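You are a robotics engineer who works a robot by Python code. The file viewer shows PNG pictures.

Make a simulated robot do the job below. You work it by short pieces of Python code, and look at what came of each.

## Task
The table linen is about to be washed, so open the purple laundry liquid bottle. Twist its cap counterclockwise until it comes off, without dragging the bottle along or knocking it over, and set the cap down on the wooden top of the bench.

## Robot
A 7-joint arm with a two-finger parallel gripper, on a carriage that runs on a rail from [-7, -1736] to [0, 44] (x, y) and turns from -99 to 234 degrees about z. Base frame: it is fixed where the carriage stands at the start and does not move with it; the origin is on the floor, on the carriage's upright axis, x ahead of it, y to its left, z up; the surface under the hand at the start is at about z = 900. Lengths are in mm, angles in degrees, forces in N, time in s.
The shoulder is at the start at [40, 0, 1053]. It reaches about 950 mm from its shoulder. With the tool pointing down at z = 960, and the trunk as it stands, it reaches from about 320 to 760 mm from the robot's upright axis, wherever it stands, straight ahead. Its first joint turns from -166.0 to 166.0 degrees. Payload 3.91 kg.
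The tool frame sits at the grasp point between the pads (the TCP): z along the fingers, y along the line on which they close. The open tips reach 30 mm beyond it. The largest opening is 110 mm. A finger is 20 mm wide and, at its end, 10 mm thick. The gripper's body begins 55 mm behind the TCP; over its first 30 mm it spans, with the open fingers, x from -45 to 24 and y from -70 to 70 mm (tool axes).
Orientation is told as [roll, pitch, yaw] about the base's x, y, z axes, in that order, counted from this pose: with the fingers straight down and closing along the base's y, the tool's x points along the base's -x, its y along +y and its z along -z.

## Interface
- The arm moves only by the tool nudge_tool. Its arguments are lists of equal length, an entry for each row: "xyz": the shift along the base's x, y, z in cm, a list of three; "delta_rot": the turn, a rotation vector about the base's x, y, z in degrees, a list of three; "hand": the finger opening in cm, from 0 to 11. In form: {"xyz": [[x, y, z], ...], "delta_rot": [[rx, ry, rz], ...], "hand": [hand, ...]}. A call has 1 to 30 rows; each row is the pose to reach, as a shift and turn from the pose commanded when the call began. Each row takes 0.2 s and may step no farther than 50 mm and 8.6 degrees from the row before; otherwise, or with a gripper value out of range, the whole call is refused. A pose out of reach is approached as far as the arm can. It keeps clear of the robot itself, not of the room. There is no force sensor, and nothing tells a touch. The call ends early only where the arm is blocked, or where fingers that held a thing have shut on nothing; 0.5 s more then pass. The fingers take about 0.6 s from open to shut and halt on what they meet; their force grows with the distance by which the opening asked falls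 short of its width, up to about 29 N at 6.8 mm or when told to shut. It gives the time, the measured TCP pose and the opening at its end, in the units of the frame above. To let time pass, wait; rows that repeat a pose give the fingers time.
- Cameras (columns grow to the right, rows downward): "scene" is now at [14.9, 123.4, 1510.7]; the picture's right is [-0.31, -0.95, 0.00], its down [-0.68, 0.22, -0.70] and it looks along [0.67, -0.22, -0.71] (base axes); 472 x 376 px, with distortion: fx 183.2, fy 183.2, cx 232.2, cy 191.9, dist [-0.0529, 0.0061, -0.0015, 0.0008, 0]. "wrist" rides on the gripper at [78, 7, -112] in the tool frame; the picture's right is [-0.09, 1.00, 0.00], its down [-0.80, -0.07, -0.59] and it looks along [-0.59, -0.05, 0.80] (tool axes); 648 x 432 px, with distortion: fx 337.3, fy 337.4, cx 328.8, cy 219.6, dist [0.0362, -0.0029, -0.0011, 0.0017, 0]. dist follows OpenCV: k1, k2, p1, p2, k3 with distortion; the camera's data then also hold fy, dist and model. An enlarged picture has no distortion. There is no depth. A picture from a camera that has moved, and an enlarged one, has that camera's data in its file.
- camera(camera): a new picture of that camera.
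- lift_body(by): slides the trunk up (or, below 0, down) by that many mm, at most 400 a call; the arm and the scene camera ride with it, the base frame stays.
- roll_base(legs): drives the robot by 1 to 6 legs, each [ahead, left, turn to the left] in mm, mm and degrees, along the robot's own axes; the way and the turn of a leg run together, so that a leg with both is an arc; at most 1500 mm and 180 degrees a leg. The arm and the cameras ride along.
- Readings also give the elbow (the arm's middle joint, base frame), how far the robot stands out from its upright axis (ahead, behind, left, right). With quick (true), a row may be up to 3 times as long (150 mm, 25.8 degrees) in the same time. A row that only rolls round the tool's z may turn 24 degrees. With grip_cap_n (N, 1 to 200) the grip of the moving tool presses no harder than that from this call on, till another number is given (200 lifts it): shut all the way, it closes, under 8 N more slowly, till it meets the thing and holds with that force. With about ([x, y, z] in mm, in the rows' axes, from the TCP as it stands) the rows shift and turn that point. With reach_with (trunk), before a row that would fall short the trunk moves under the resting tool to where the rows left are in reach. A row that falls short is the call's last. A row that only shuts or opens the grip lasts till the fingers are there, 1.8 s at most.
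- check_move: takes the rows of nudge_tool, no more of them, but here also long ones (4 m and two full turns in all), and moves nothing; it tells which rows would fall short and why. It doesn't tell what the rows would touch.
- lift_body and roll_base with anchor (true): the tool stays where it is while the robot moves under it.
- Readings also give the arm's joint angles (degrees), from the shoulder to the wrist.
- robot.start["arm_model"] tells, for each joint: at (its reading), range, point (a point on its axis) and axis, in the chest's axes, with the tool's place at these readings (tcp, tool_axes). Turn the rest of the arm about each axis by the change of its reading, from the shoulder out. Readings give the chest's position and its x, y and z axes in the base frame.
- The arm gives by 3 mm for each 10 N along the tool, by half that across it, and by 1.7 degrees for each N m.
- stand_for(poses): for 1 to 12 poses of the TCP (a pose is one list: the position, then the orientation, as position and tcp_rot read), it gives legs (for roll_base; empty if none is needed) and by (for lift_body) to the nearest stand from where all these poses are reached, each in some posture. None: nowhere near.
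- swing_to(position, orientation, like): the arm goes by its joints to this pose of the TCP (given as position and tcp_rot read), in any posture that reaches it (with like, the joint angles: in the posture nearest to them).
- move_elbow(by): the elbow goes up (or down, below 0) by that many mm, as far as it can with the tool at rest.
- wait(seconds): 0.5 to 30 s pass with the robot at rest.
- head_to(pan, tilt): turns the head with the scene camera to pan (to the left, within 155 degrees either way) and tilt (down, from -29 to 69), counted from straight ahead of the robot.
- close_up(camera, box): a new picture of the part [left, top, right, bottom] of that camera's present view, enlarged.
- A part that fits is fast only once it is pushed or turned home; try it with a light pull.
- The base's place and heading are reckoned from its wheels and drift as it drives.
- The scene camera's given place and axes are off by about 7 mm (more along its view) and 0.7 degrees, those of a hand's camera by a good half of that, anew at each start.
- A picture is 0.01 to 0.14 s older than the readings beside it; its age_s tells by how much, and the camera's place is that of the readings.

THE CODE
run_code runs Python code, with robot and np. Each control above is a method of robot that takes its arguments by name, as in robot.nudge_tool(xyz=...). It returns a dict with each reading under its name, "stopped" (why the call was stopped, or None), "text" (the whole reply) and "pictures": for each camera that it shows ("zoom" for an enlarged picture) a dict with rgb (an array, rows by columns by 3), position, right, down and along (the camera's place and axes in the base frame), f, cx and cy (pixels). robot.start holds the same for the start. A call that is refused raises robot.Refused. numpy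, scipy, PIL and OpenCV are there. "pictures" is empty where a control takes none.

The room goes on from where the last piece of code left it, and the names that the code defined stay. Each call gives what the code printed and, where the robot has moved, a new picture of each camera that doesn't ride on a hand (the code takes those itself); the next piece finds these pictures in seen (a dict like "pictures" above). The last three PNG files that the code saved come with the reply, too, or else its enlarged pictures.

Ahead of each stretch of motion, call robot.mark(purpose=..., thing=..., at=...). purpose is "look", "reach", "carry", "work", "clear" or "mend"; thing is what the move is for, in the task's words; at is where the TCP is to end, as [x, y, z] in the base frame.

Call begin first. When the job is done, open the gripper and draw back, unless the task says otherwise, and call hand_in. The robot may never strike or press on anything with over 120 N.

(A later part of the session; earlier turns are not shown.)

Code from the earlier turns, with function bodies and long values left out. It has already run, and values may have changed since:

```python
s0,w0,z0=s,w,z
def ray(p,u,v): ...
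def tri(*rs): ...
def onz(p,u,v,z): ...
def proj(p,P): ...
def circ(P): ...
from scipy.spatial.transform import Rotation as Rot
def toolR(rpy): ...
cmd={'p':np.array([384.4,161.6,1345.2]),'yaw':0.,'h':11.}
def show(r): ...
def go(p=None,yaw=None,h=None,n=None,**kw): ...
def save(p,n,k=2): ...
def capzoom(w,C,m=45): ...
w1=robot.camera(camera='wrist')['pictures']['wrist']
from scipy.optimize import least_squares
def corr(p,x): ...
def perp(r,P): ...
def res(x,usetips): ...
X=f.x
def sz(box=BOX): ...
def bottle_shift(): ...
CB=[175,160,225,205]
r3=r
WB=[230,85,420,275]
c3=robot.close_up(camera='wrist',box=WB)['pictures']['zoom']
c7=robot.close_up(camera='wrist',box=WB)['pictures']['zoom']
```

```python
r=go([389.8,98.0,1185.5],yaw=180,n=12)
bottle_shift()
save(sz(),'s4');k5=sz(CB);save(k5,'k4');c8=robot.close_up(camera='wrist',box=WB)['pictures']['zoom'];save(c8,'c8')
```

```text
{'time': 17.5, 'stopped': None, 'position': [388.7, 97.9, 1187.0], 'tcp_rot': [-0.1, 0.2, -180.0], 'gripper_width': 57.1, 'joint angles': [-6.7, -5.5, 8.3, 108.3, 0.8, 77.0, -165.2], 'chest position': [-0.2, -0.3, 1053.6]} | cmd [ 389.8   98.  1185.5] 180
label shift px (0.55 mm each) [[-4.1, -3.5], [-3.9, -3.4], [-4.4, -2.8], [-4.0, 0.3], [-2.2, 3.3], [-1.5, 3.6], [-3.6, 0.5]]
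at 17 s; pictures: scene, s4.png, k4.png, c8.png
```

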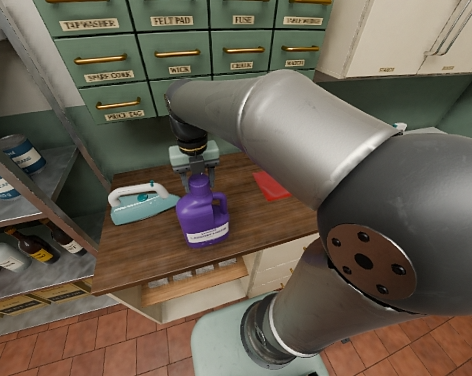

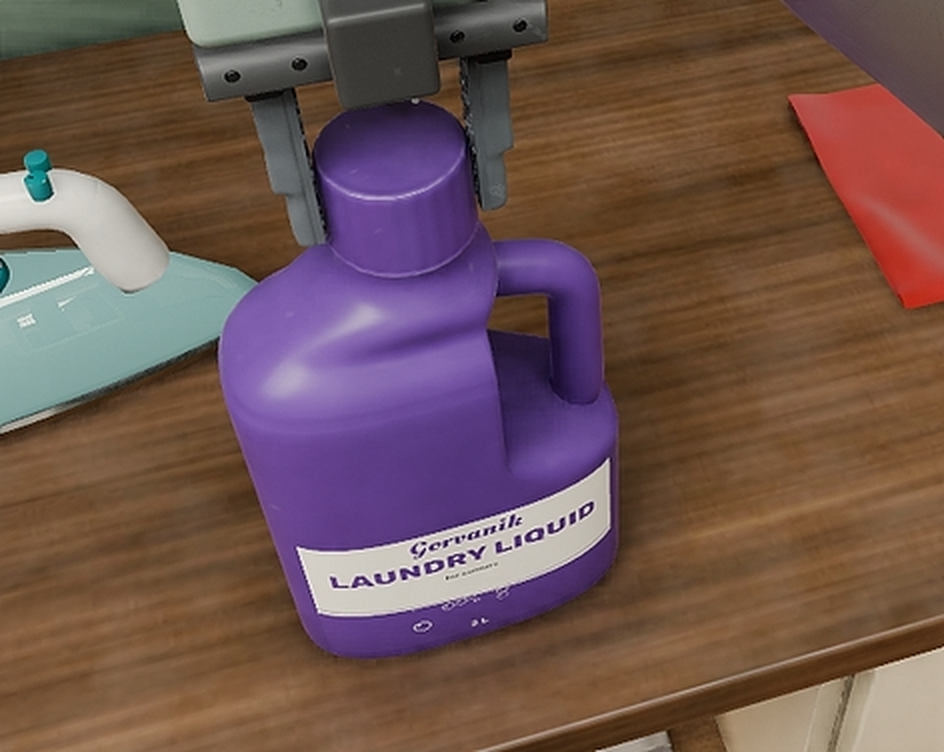

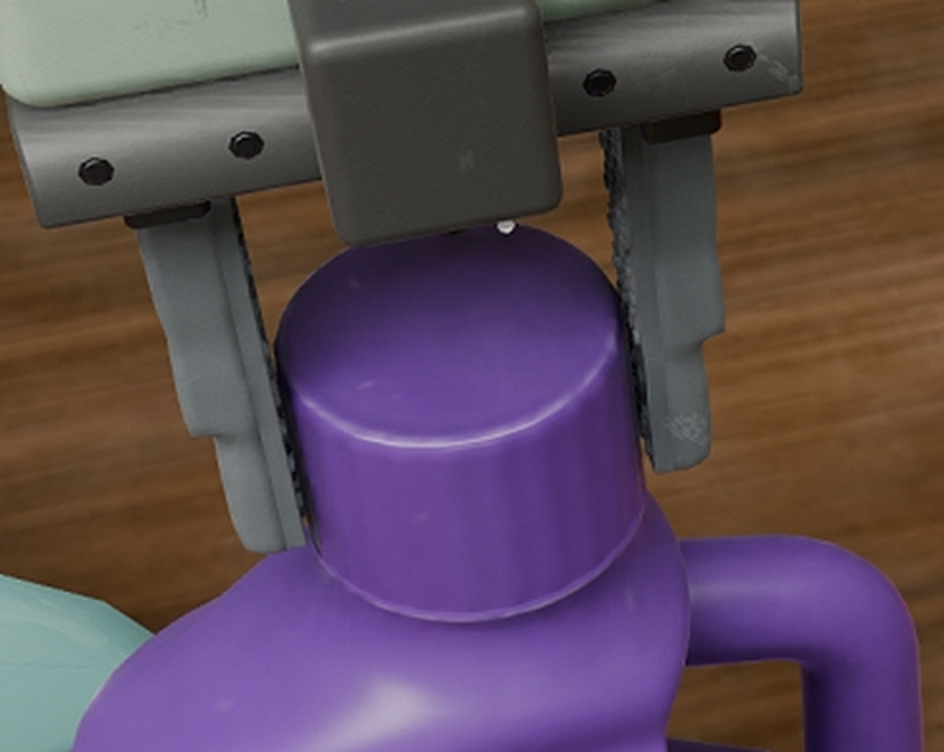

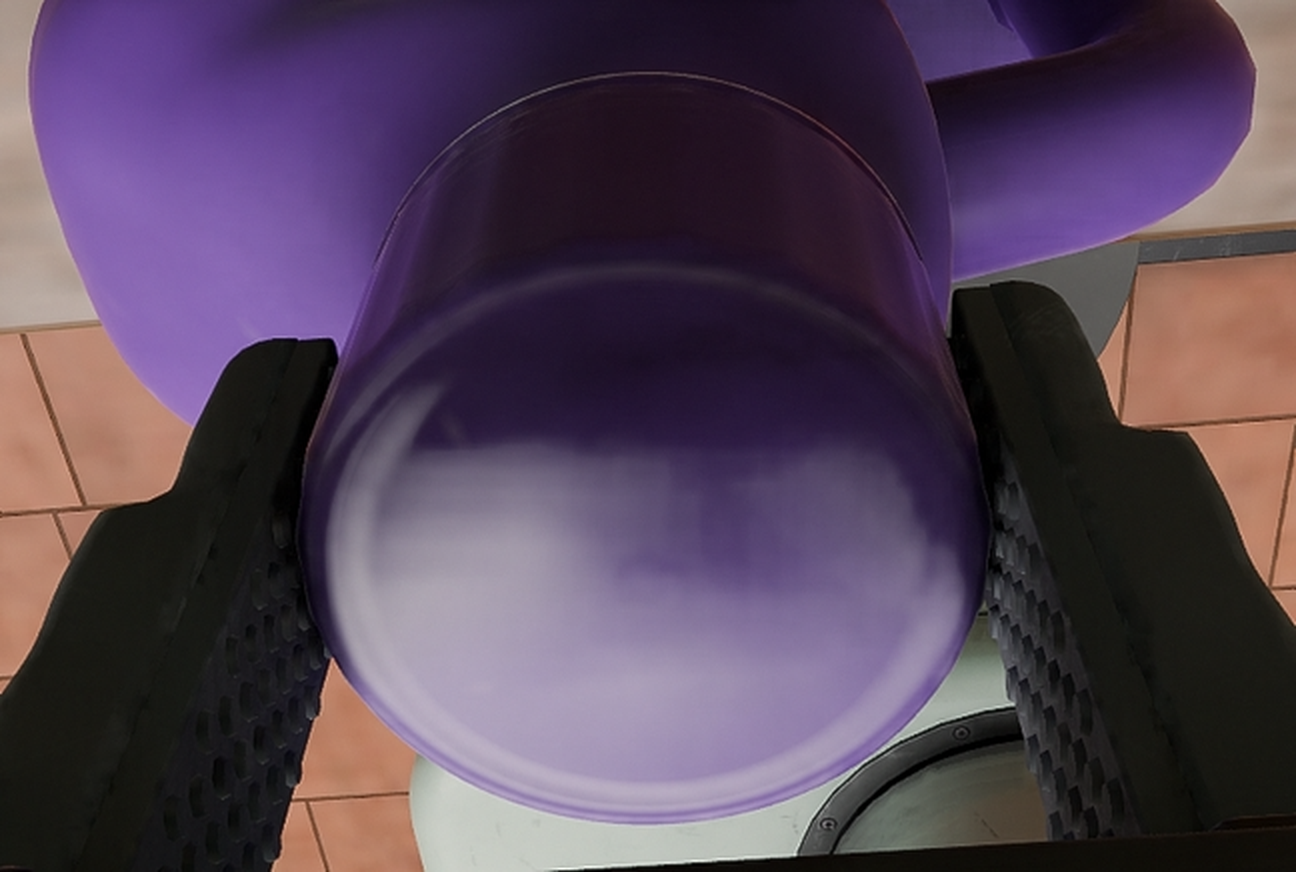

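```python
r=go([389.8,98.0,1189.7],yaw=184,n=2)
bottle_shift()
k6=sz(CB);save(k6,'k4')
```

```text
{'time': 18.2, 'stopped': None, 'position': [388.2, 97.9, 1189.1], 'tcp_rot': [-0.1, 0.1, -176.0], 'gripper_width': 57.1, 'joint angles': [-6.9, -5.5, 8.0, 107.8, 0.8, 77.5, -169.2], 'chest position': [-0.1, -0.2, 1053.6]} | cmd [ 389.8   98.  1189.7] 184
label shift px (0.55 mm each) [[-3.9, -3.3], [-3.6, -3.2], [-4.1, -2.5], [-3.7, 0.6], [-1.9, 3.5], [-1.2, 3.8], [-3.4, 0.8]]
at 18 s; pictures: scene, k4.png
```

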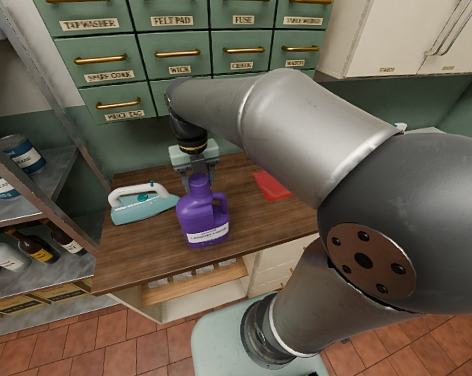

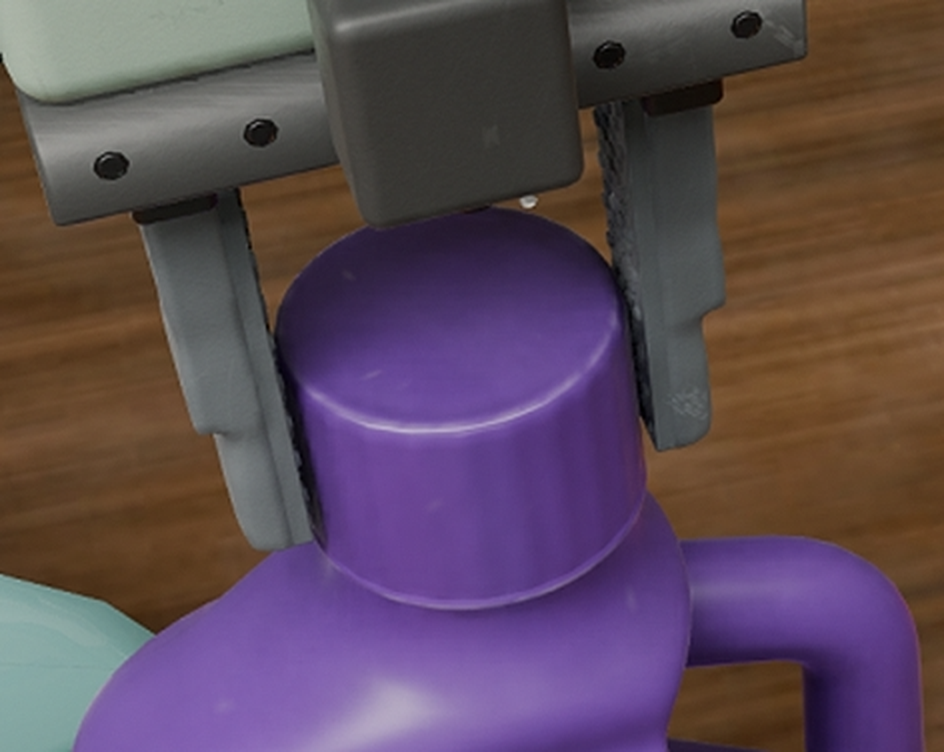

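```python
robot.mark(purpose='carry',thing='cap of the purple laundry liquid bottle',at=[410,-100,939])
r=go([389.6,98.0,1200],n=2)
bottle_shift()
if r['position'][2]>1198.5:
    r=go([389.6,98.0,1245],yaw=180,n=3)
    bottle_shift()
save(sz([150,145,270,260]),'s4');w5=robot.camera(camera='wrist')['pictures']['wrist'];save(w5,'w5')
d=lambda p:((np.array(p)-cmd['p'])/10).tolist()
print(robot.check_move(xyz=[d([400,-30,1245]),d([410,-100,1170]),d([410,-100,936])],delta_rot=[[0,0,-45],[0,0,-80],[0,0,-80]],hand=[0,0,0])['text'])
```

```text
{'time': 19.1, 'stopped': None, 'position': [387.9, 97.8, 1200.2], 'tcp_rot': [-0.1, 0.2, -176.0], 'gripper_width': 58.3, 'joint angles': [-7.0, -5.6, 8.0, 106.3, 0.8, 79.2, -169.3], 'chest position': [-0.1, -0.2, 1053.6]} | cmd [ 389.6   98.  1200. ] 184
label shift px (0.55 mm each) [[-3.9, -3.2], [-3.5, -3.1], [-4.1, -2.4], [-3.7, 0.6], [-1.9, 3.6], [-1.1, 3.9], [-3.4, 0.8]]
{'time': 20.0, 'stopped': None, 'position': [388.9, 97.9, 1244.2], 'tcp_rot': [-0.1, 0.3, 180.0], 'gripper_width': 57.0, 'joint angles': [-6.8, -5.8, 8.0, 99.3, 0.8, 86.2, -165.3], 'chest position': [0.0, -0.2, 1053.6]} | cmd [ 389.6   98.  1245. ] 180
label shift px (0.55 mm each) [[-3.8, -3.4], [-3.6, -3.3], [-4.1, -2.6], [-3.7, 0.5], [-2.0, 3.4], [-1.2, 3.7], [-3.4, 0.6]]
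every row is in reach
at 20 s; pictures: scene, s4.png, w5.png
```

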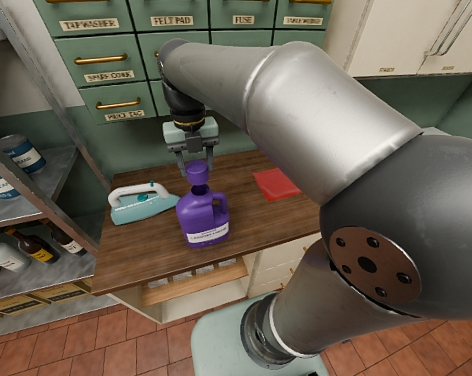

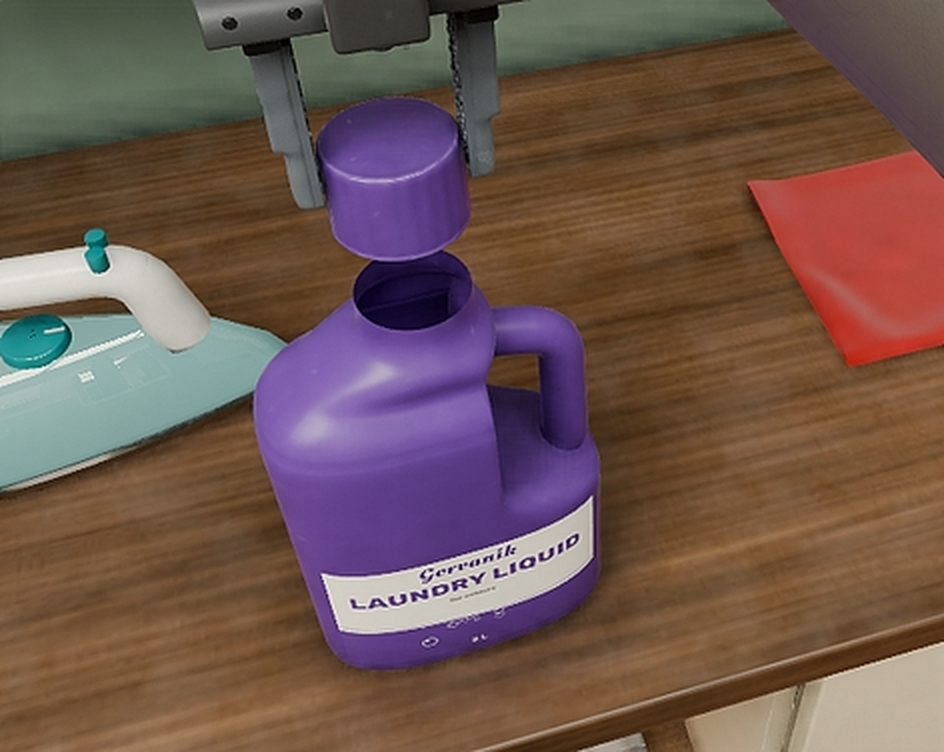

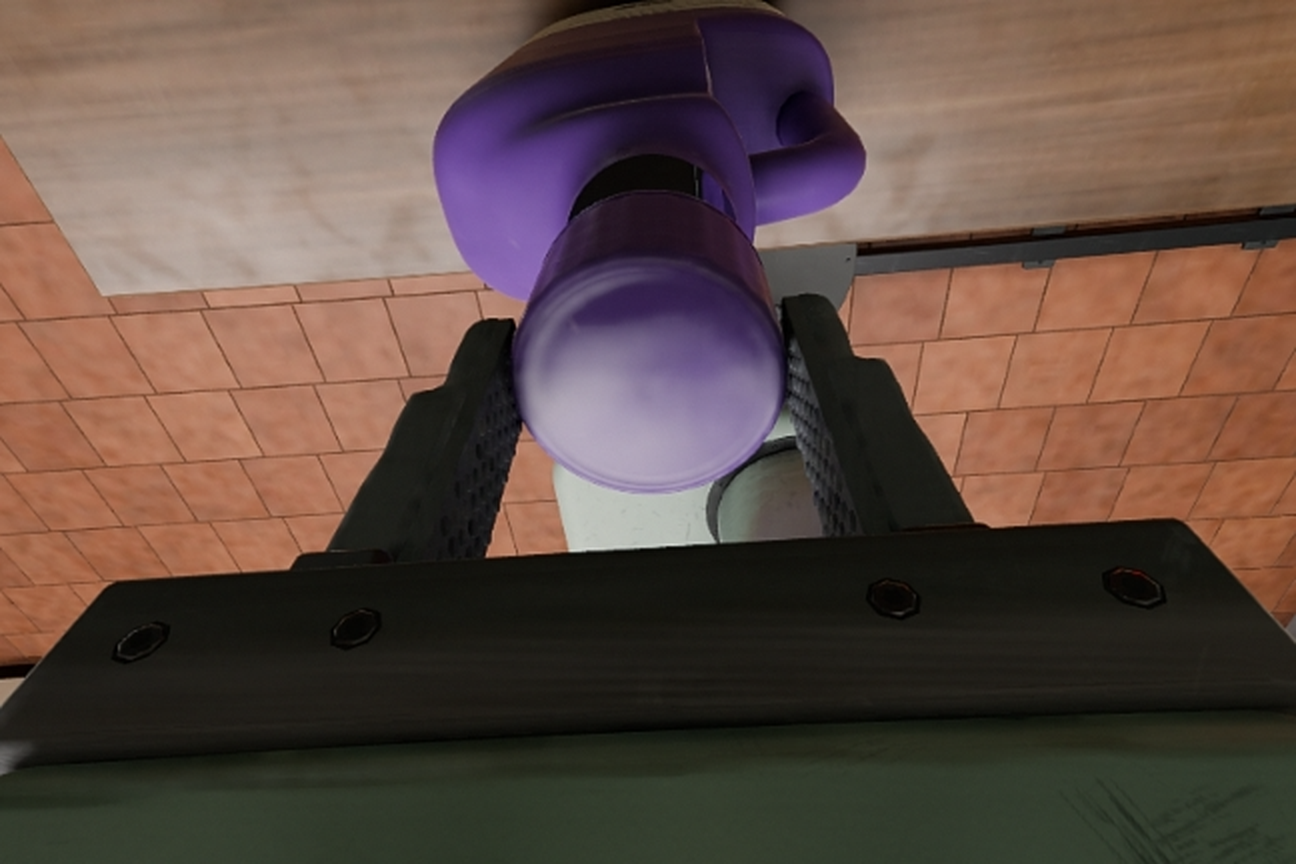

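```python
r5=r
c9=robot.close_up(camera='wrist',box=WB)['pictures']['zoom'];save(c9,'c9')
k7=sz([175,148,225,193]);save(k7,'k7');print(cmd,r['text'])
```

```text
{'p': array([ 389.6,   98. , 1245. ]), 'yaw': 180, 'h': 0.0} time: 20.0
position: [388.9, 97.9, 1244.2]
tcp_rot: [-0.1, 0.3, 180.0]
gripper_width: 57.0
joint angles: [-6.8, -5.8, 8.0, 99.3, 0.8, 86.2, -165.3]
elbow: [39.7, 5.2, 1436.0]
joints allow a turn about the tool's z of: [340.0, 0.0]
trunk travel left (down, up): [-498.0, 92.0]
robot x, y, heading: [-2.5, 4.5, -0.1]
stands out: [492.0, 209.0, 255.0, 1946.0]
chest position: [0.0, -0.2, 1053.6]
chest axes: [[1.0, 0.0, -0.0001], [0.0, 1.0, 0.0], [0.0001, 0.0, 1.0]]
head pan, tilt: [-17.9, 45.6]
at 20 s; pictures: c9.png, k7.png
```

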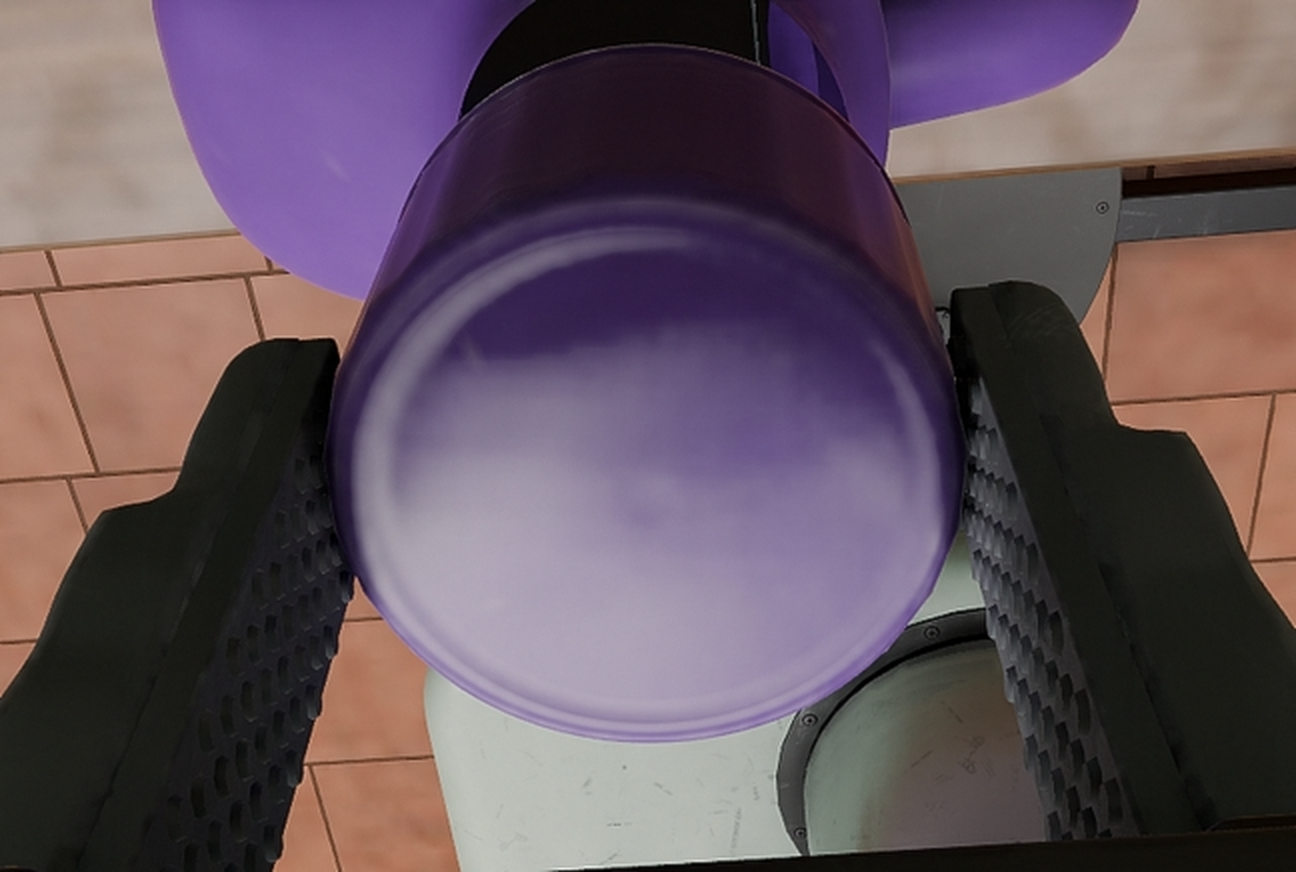

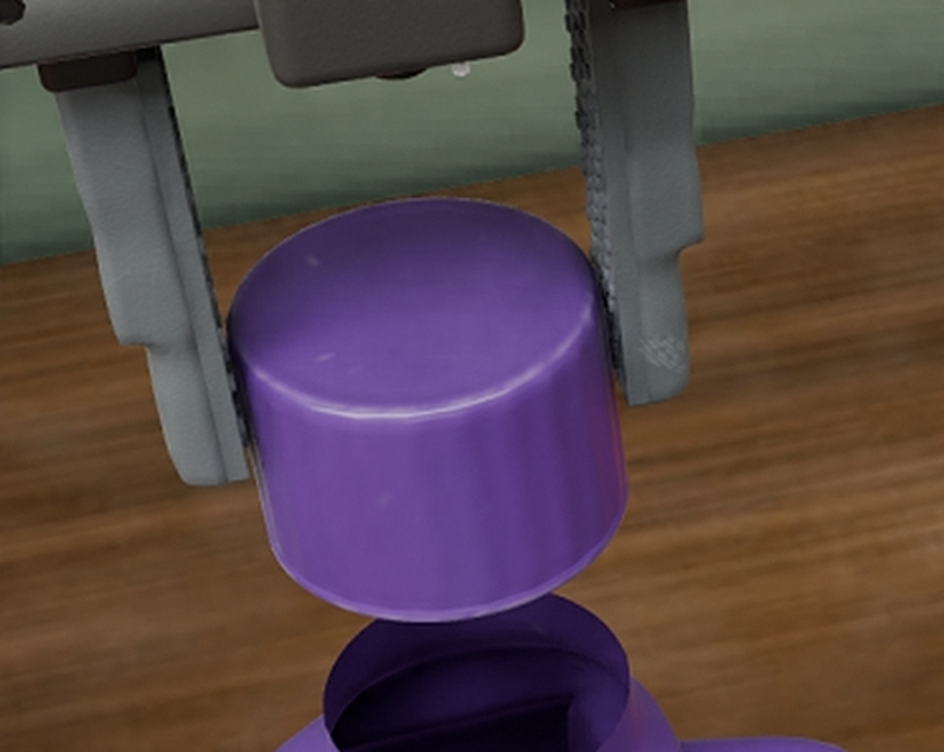

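```python
def fitcap(p,r,bot,top,scuff,fix=False):
    q=corr(p,X);Rt=toolR(r['tcp_rot']);pt=np.array(r['position'])
    def res(y):
        Rc=Rot.from_rotvec(np.radians([0,y[3],y[4]])).as_matrix();out=[]
        def hit(u,v,z):
            o,d=ray(q,(u-.5)/2,(v-.5)/2);o=Rc.T@(Rt.T@(o-pt)-y[:3]);d=Rc.T@Rt.T@d
            return (o+d*(z-o[2])/d[2])[:2]
        out+=[np.linalg.norm(hit(u,v,0))-28.2 for u,v in bot]
        out+=[np.linalg.norm(hit(u,v,-39))-27.9 for u,v in top]
        out+=list(hit(*scuff,-41)-[14.9,-13.0])
        if fix: out.append(y[3]*10)
        return out
    f=least_squares(res,[0,0,40,0,0]);print(f.x.round(1),round(f.cost,2))
for fx in (0,1):
    fitcap(c3,r3,[(400,207),(450,146),(540,92),(650,71),(760,91),(840,143),(900,212)],[(299,540),(330,655),(450,772),(650,823),(850,767),(950,662),(988,545)],(455,430),fx)
    fitcap(c9,r5,[(410,190),(460,120),(545,66),(655,44),(760,63),(840,116),(895,190)],[(325,460),(355,578),(450,686),(650,742),(850,680),(935,580),(966,465)],(473,355),fx)
print('bench corner',tri(ray(corr(w5,X),103/2,296/2),ray(s0,275/3,880/3)))
for Z in(890,900,910,920):
    print(Z,[onz(corr(p,X),u/2,v/2,Z).round()[:2].tolist() for p,u,v in[(w5,103,296),(w5,0,135),(w0,1158,0),(w0,1056,340)]])
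```

```text
[ 0.9  0.6 38.7 -0.5  1. ] 0.18
[-0.   0.5 48.3 -2.2  0.9] 0.35
[ 1.   0.5 38.7 -0.   1.7] 0.22
[ 0.2  0.4 48.9 -0.   3.7] 0.91
bench corner (array([292.6, 490.1, 907. ]), [np.float64(0.1), np.float64(0.1)])
890 [[286.0, 506.0], [393.0, 506.0], [383.0, 506.0], [643.0, 509.0]]
900 [[290.0, 496.0], [394.0, 497.0], [381.0, 500.0], [637.0, 503.0]]
910 [[294.0, 487.0], [396.0, 488.0], [380.0, 494.0], [631.0, 497.0]]
920 [[298.0, 478.0], [397.0, 479.0], [379.0, 488.0], [625.0, 491.0]]
at 20 s; pictures: none, as the robot has not moved
```

```python
robot.mark(purpose='carry',thing='cap of the purple laundry liquid bottle',at=[410,-100,950])
path=[(391,75,1247),(394,35,1246),(398,-8,1238),(402,-48,1220),(406,-78,1188),(409,-95,1146),(410,-100,1100),(410,-100,1055),(410,-100,1015),(410,-100,985),(410,-100,968),(410,-100,961)]
yw=[-6,-14,-22,-30,-38,-46,-54,-62,-70,-76,-80,-80]
r=robot.nudge_tool(xyz=[((np.array(p)-cmd['p'])/10).tolist() for p in path],delta_rot=[[0,0,a] for a in yw],hand=[0]*len(path))
cmd.update(p=np.array(path[-1],float),yaw=100);show(r)
w6=robot.camera(camera='wrist')['pictures']['wrist'];save(w6,'w6');save(sz([220,170,300,240]),'s6')
```

```text
{'time': 23.0, 'stopped': None, 'position': [409.5, -101.7, 960.9], 'tcp_rot': [0.0, -0.1, 99.7], 'gripper_width': 57.0, 'joint angles': [11.6, 12.9, -4.3, 126.8, 1.8, 40.5, -116.9], 'chest position': [0.0, -0.2, 1053.6]} | cmd [ 410. -100.  961.] 100
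at 23 s; pictures: scene, w6.png, s6.png
```

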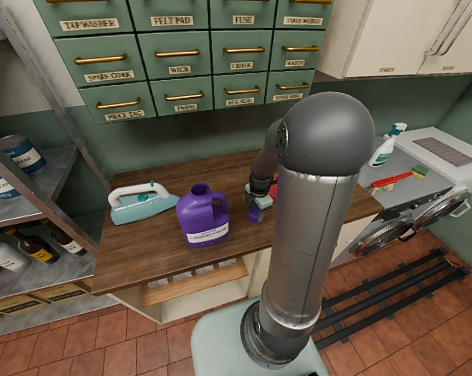

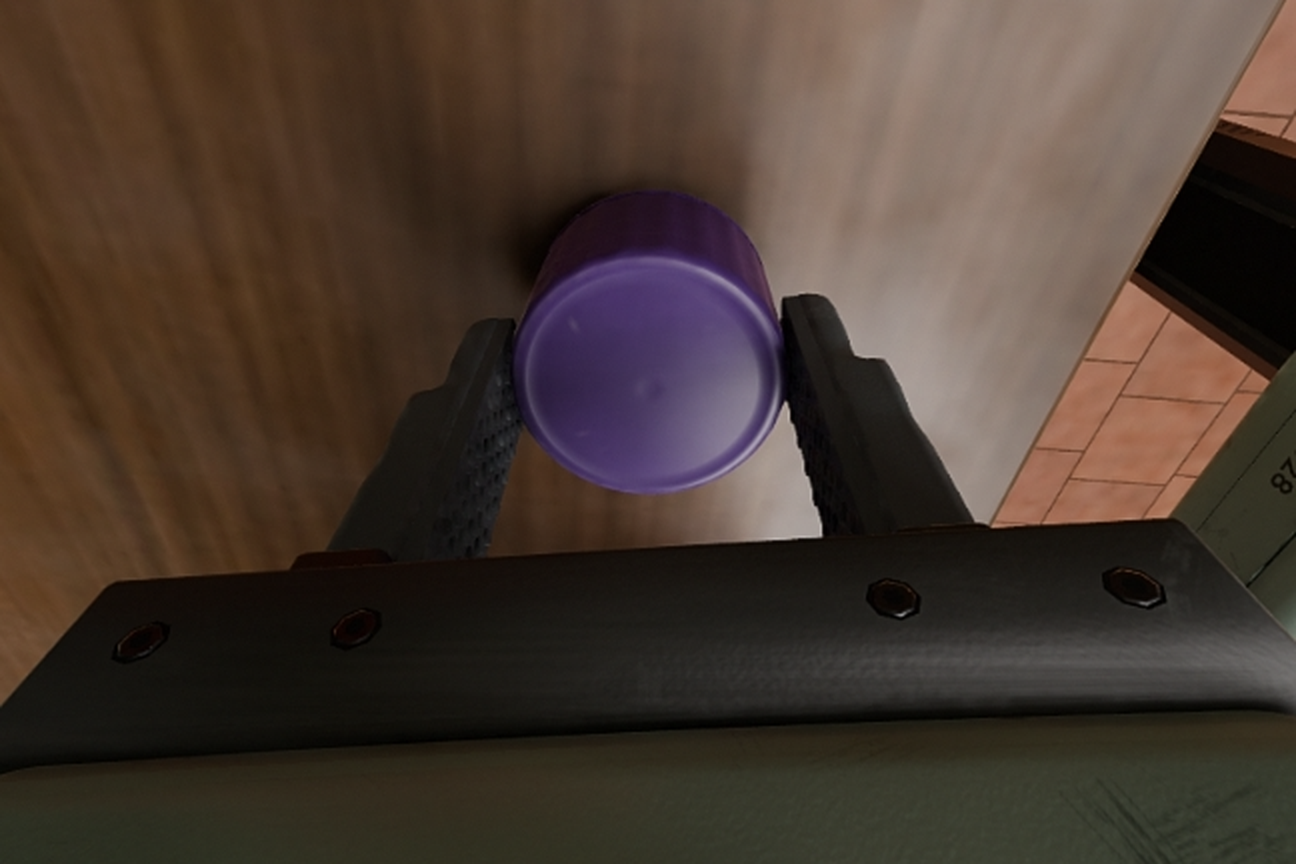

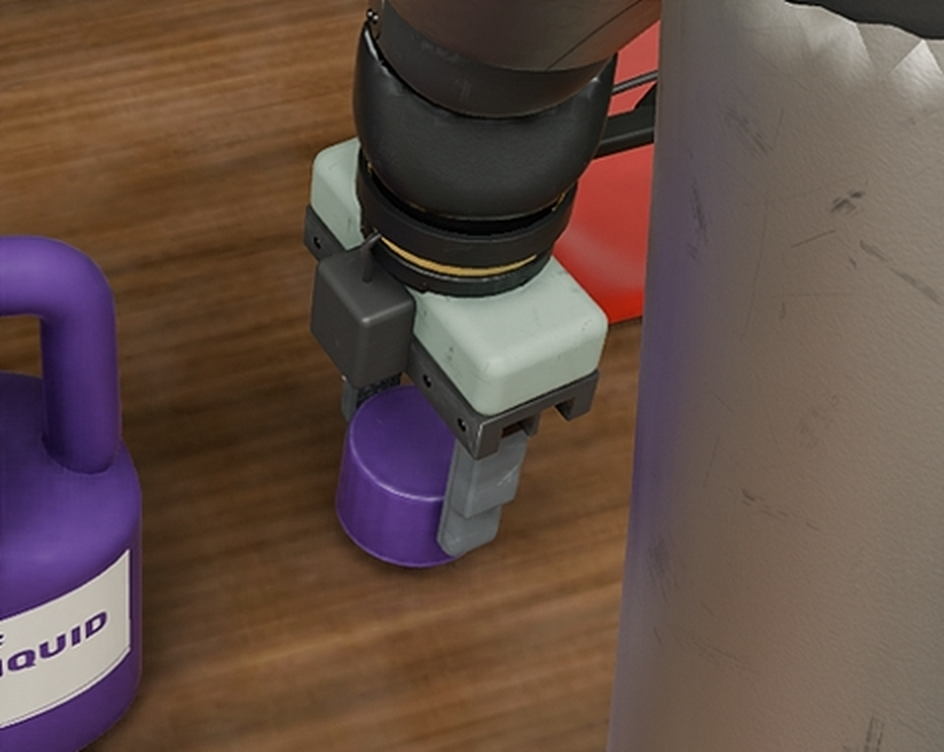

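```python
for Z in(895,900,905,910):
    print(Z,[onz(corr(p,X),u/2,v/2,Z).round(1)[:2].tolist() for p,u,v in[(w6,1283,0),(w6,992,524),(w1,505,0),(w1,480,555),(w5,1296,205),(w5,860,242)]])
r=go([410,-100,947.5],n=4)
save(sz([230,190,280,235]),'s6')
```

```text
895 [[284.1, -173.9], [285.7, -24.1], [287.5, 134.1], [281.4, -357.5], [280.7, -311.1], [283.7, -34.6]]
900 [[287.9, -173.9], [289.4, -28.6], [288.4, 134.6], [282.3, -352.1], [282.6, -306.7], [285.6, -33.2]]
905 [[291.7, -174.0], [293.2, -33.1], [289.2, 135.0], [283.3, -346.7], [284.6, -302.3], [287.6, -31.8]]
910 [[295.5, -174.1], [297.0, -37.6], [290.1, 135.5], [284.2, -341.3], [286.6, -297.9], [289.5, -30.5]]
{'time': 24.0, 'stopped': None, 'position': [409.6, -100.6, 950.9], 'tcp_rot': [-0.1, 0.0, 99.8], 'gripper_width': 57.0, 'joint angles': [11.4, 14.0, -4.2, 127.4, 1.6, 38.5, -116.5], 'chest position': [-0.4, 0.0, 1053.8]} | cmd [ 410.  -100.   947.5] 100
at 24 s; pictures: scene, s6.png
```

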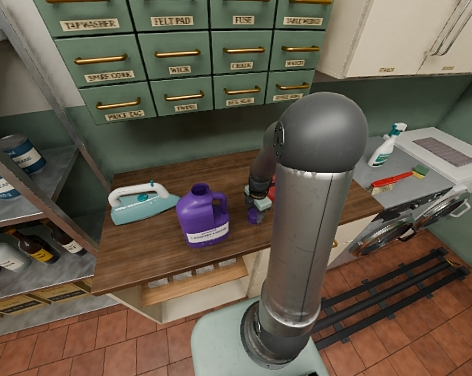

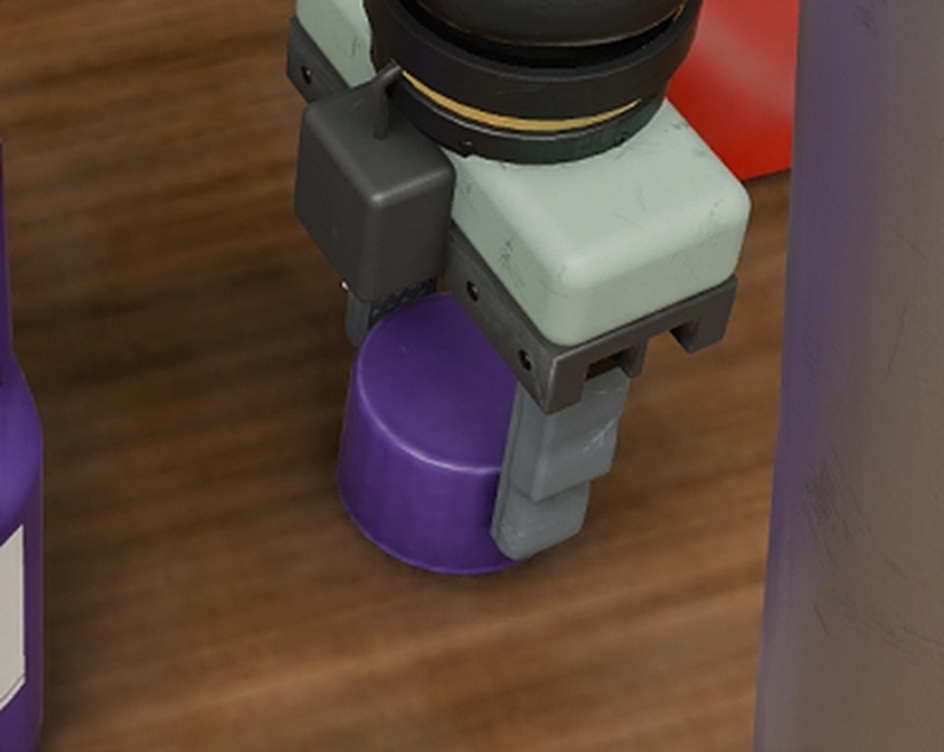

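```python
robot.mark(purpose='clear',thing='cap of the purple laundry liquid bottle',at=[410,-100,1100])
r=robot.nudge_tool(xyz=[[0,0,.25],[0,0,.3],[0,0,.3],[0,0,1.5],[0,0,4.5],[0,0,8.5],[0,0,12.5],[0,0,15.25]],delta_rot=[[0,0,0]]*8,hand=[7,8.5,9,9,9,9,9,9])
cmd.update(p=cmd['p']+[0,0,152.5],h=9);show(r)
bottle_shift()
save(robot.camera(camera='wrist')['pictures']['wrist'],'w7');save(sz([100,140,310,290]),'s7')
```

```text
{'time': 26.1, 'stopped': None, 'position': [409.8, -101.2, 1101.8], 'tcp_rot': [0.0, 0.3, 99.8], 'gripper_width': 89.8, 'joint angles': [11.0, 0.7, -4.2, 115.7, -0.2, 63.3, -114.9], 'chest position': [0.1, -0.2, 1053.6]} | cmd [ 410. -100. 1100.] 100
label shift px (0.55 mm each) [[-3.8, -3.6], [-3.6, -3.4], [-4.0, -2.9], [-3.8, 0.3], [-2.0, 3.3], [-1.3, 3.7], [-3.4, 0.4]]
at 26 s; pictures: scene, w7.png, s7.png
```

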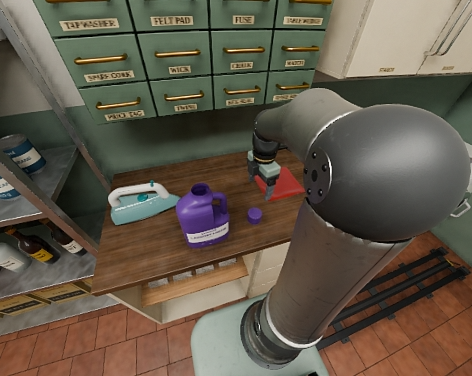

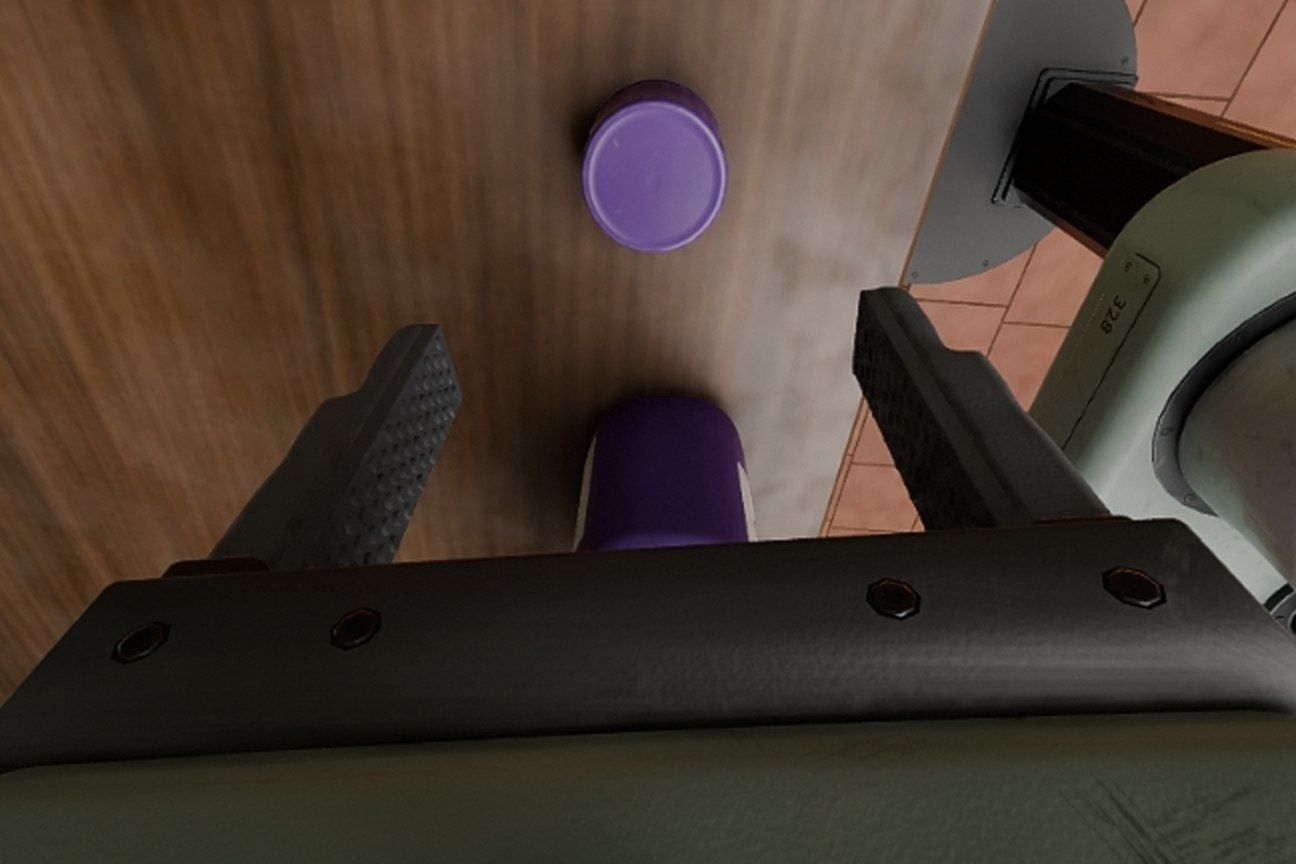

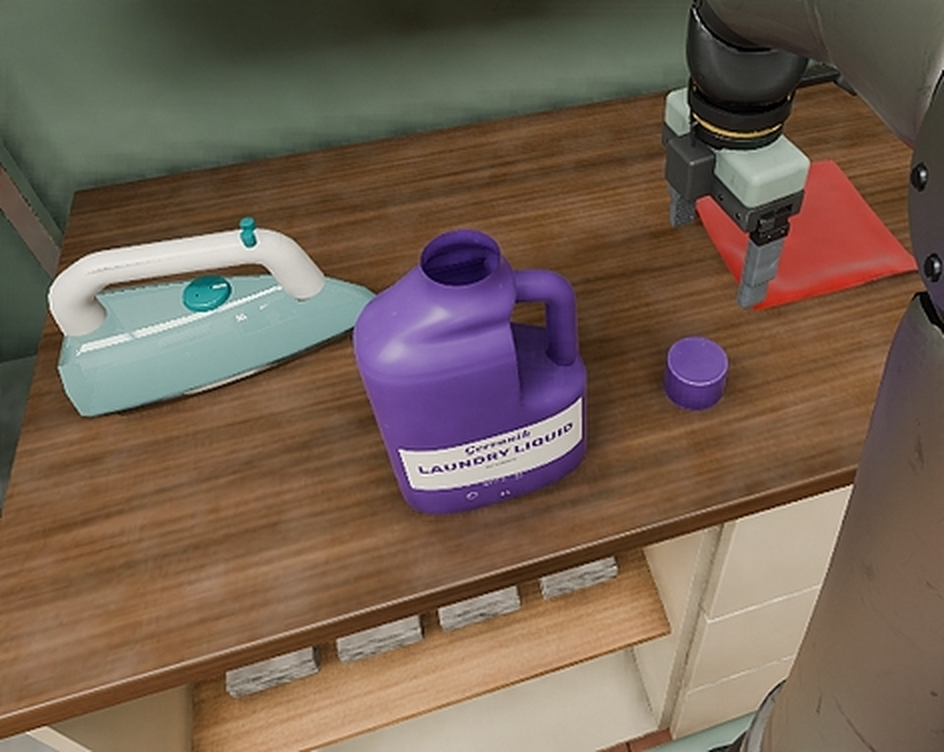

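Request:
hand_in()

```text
Handed in.
```

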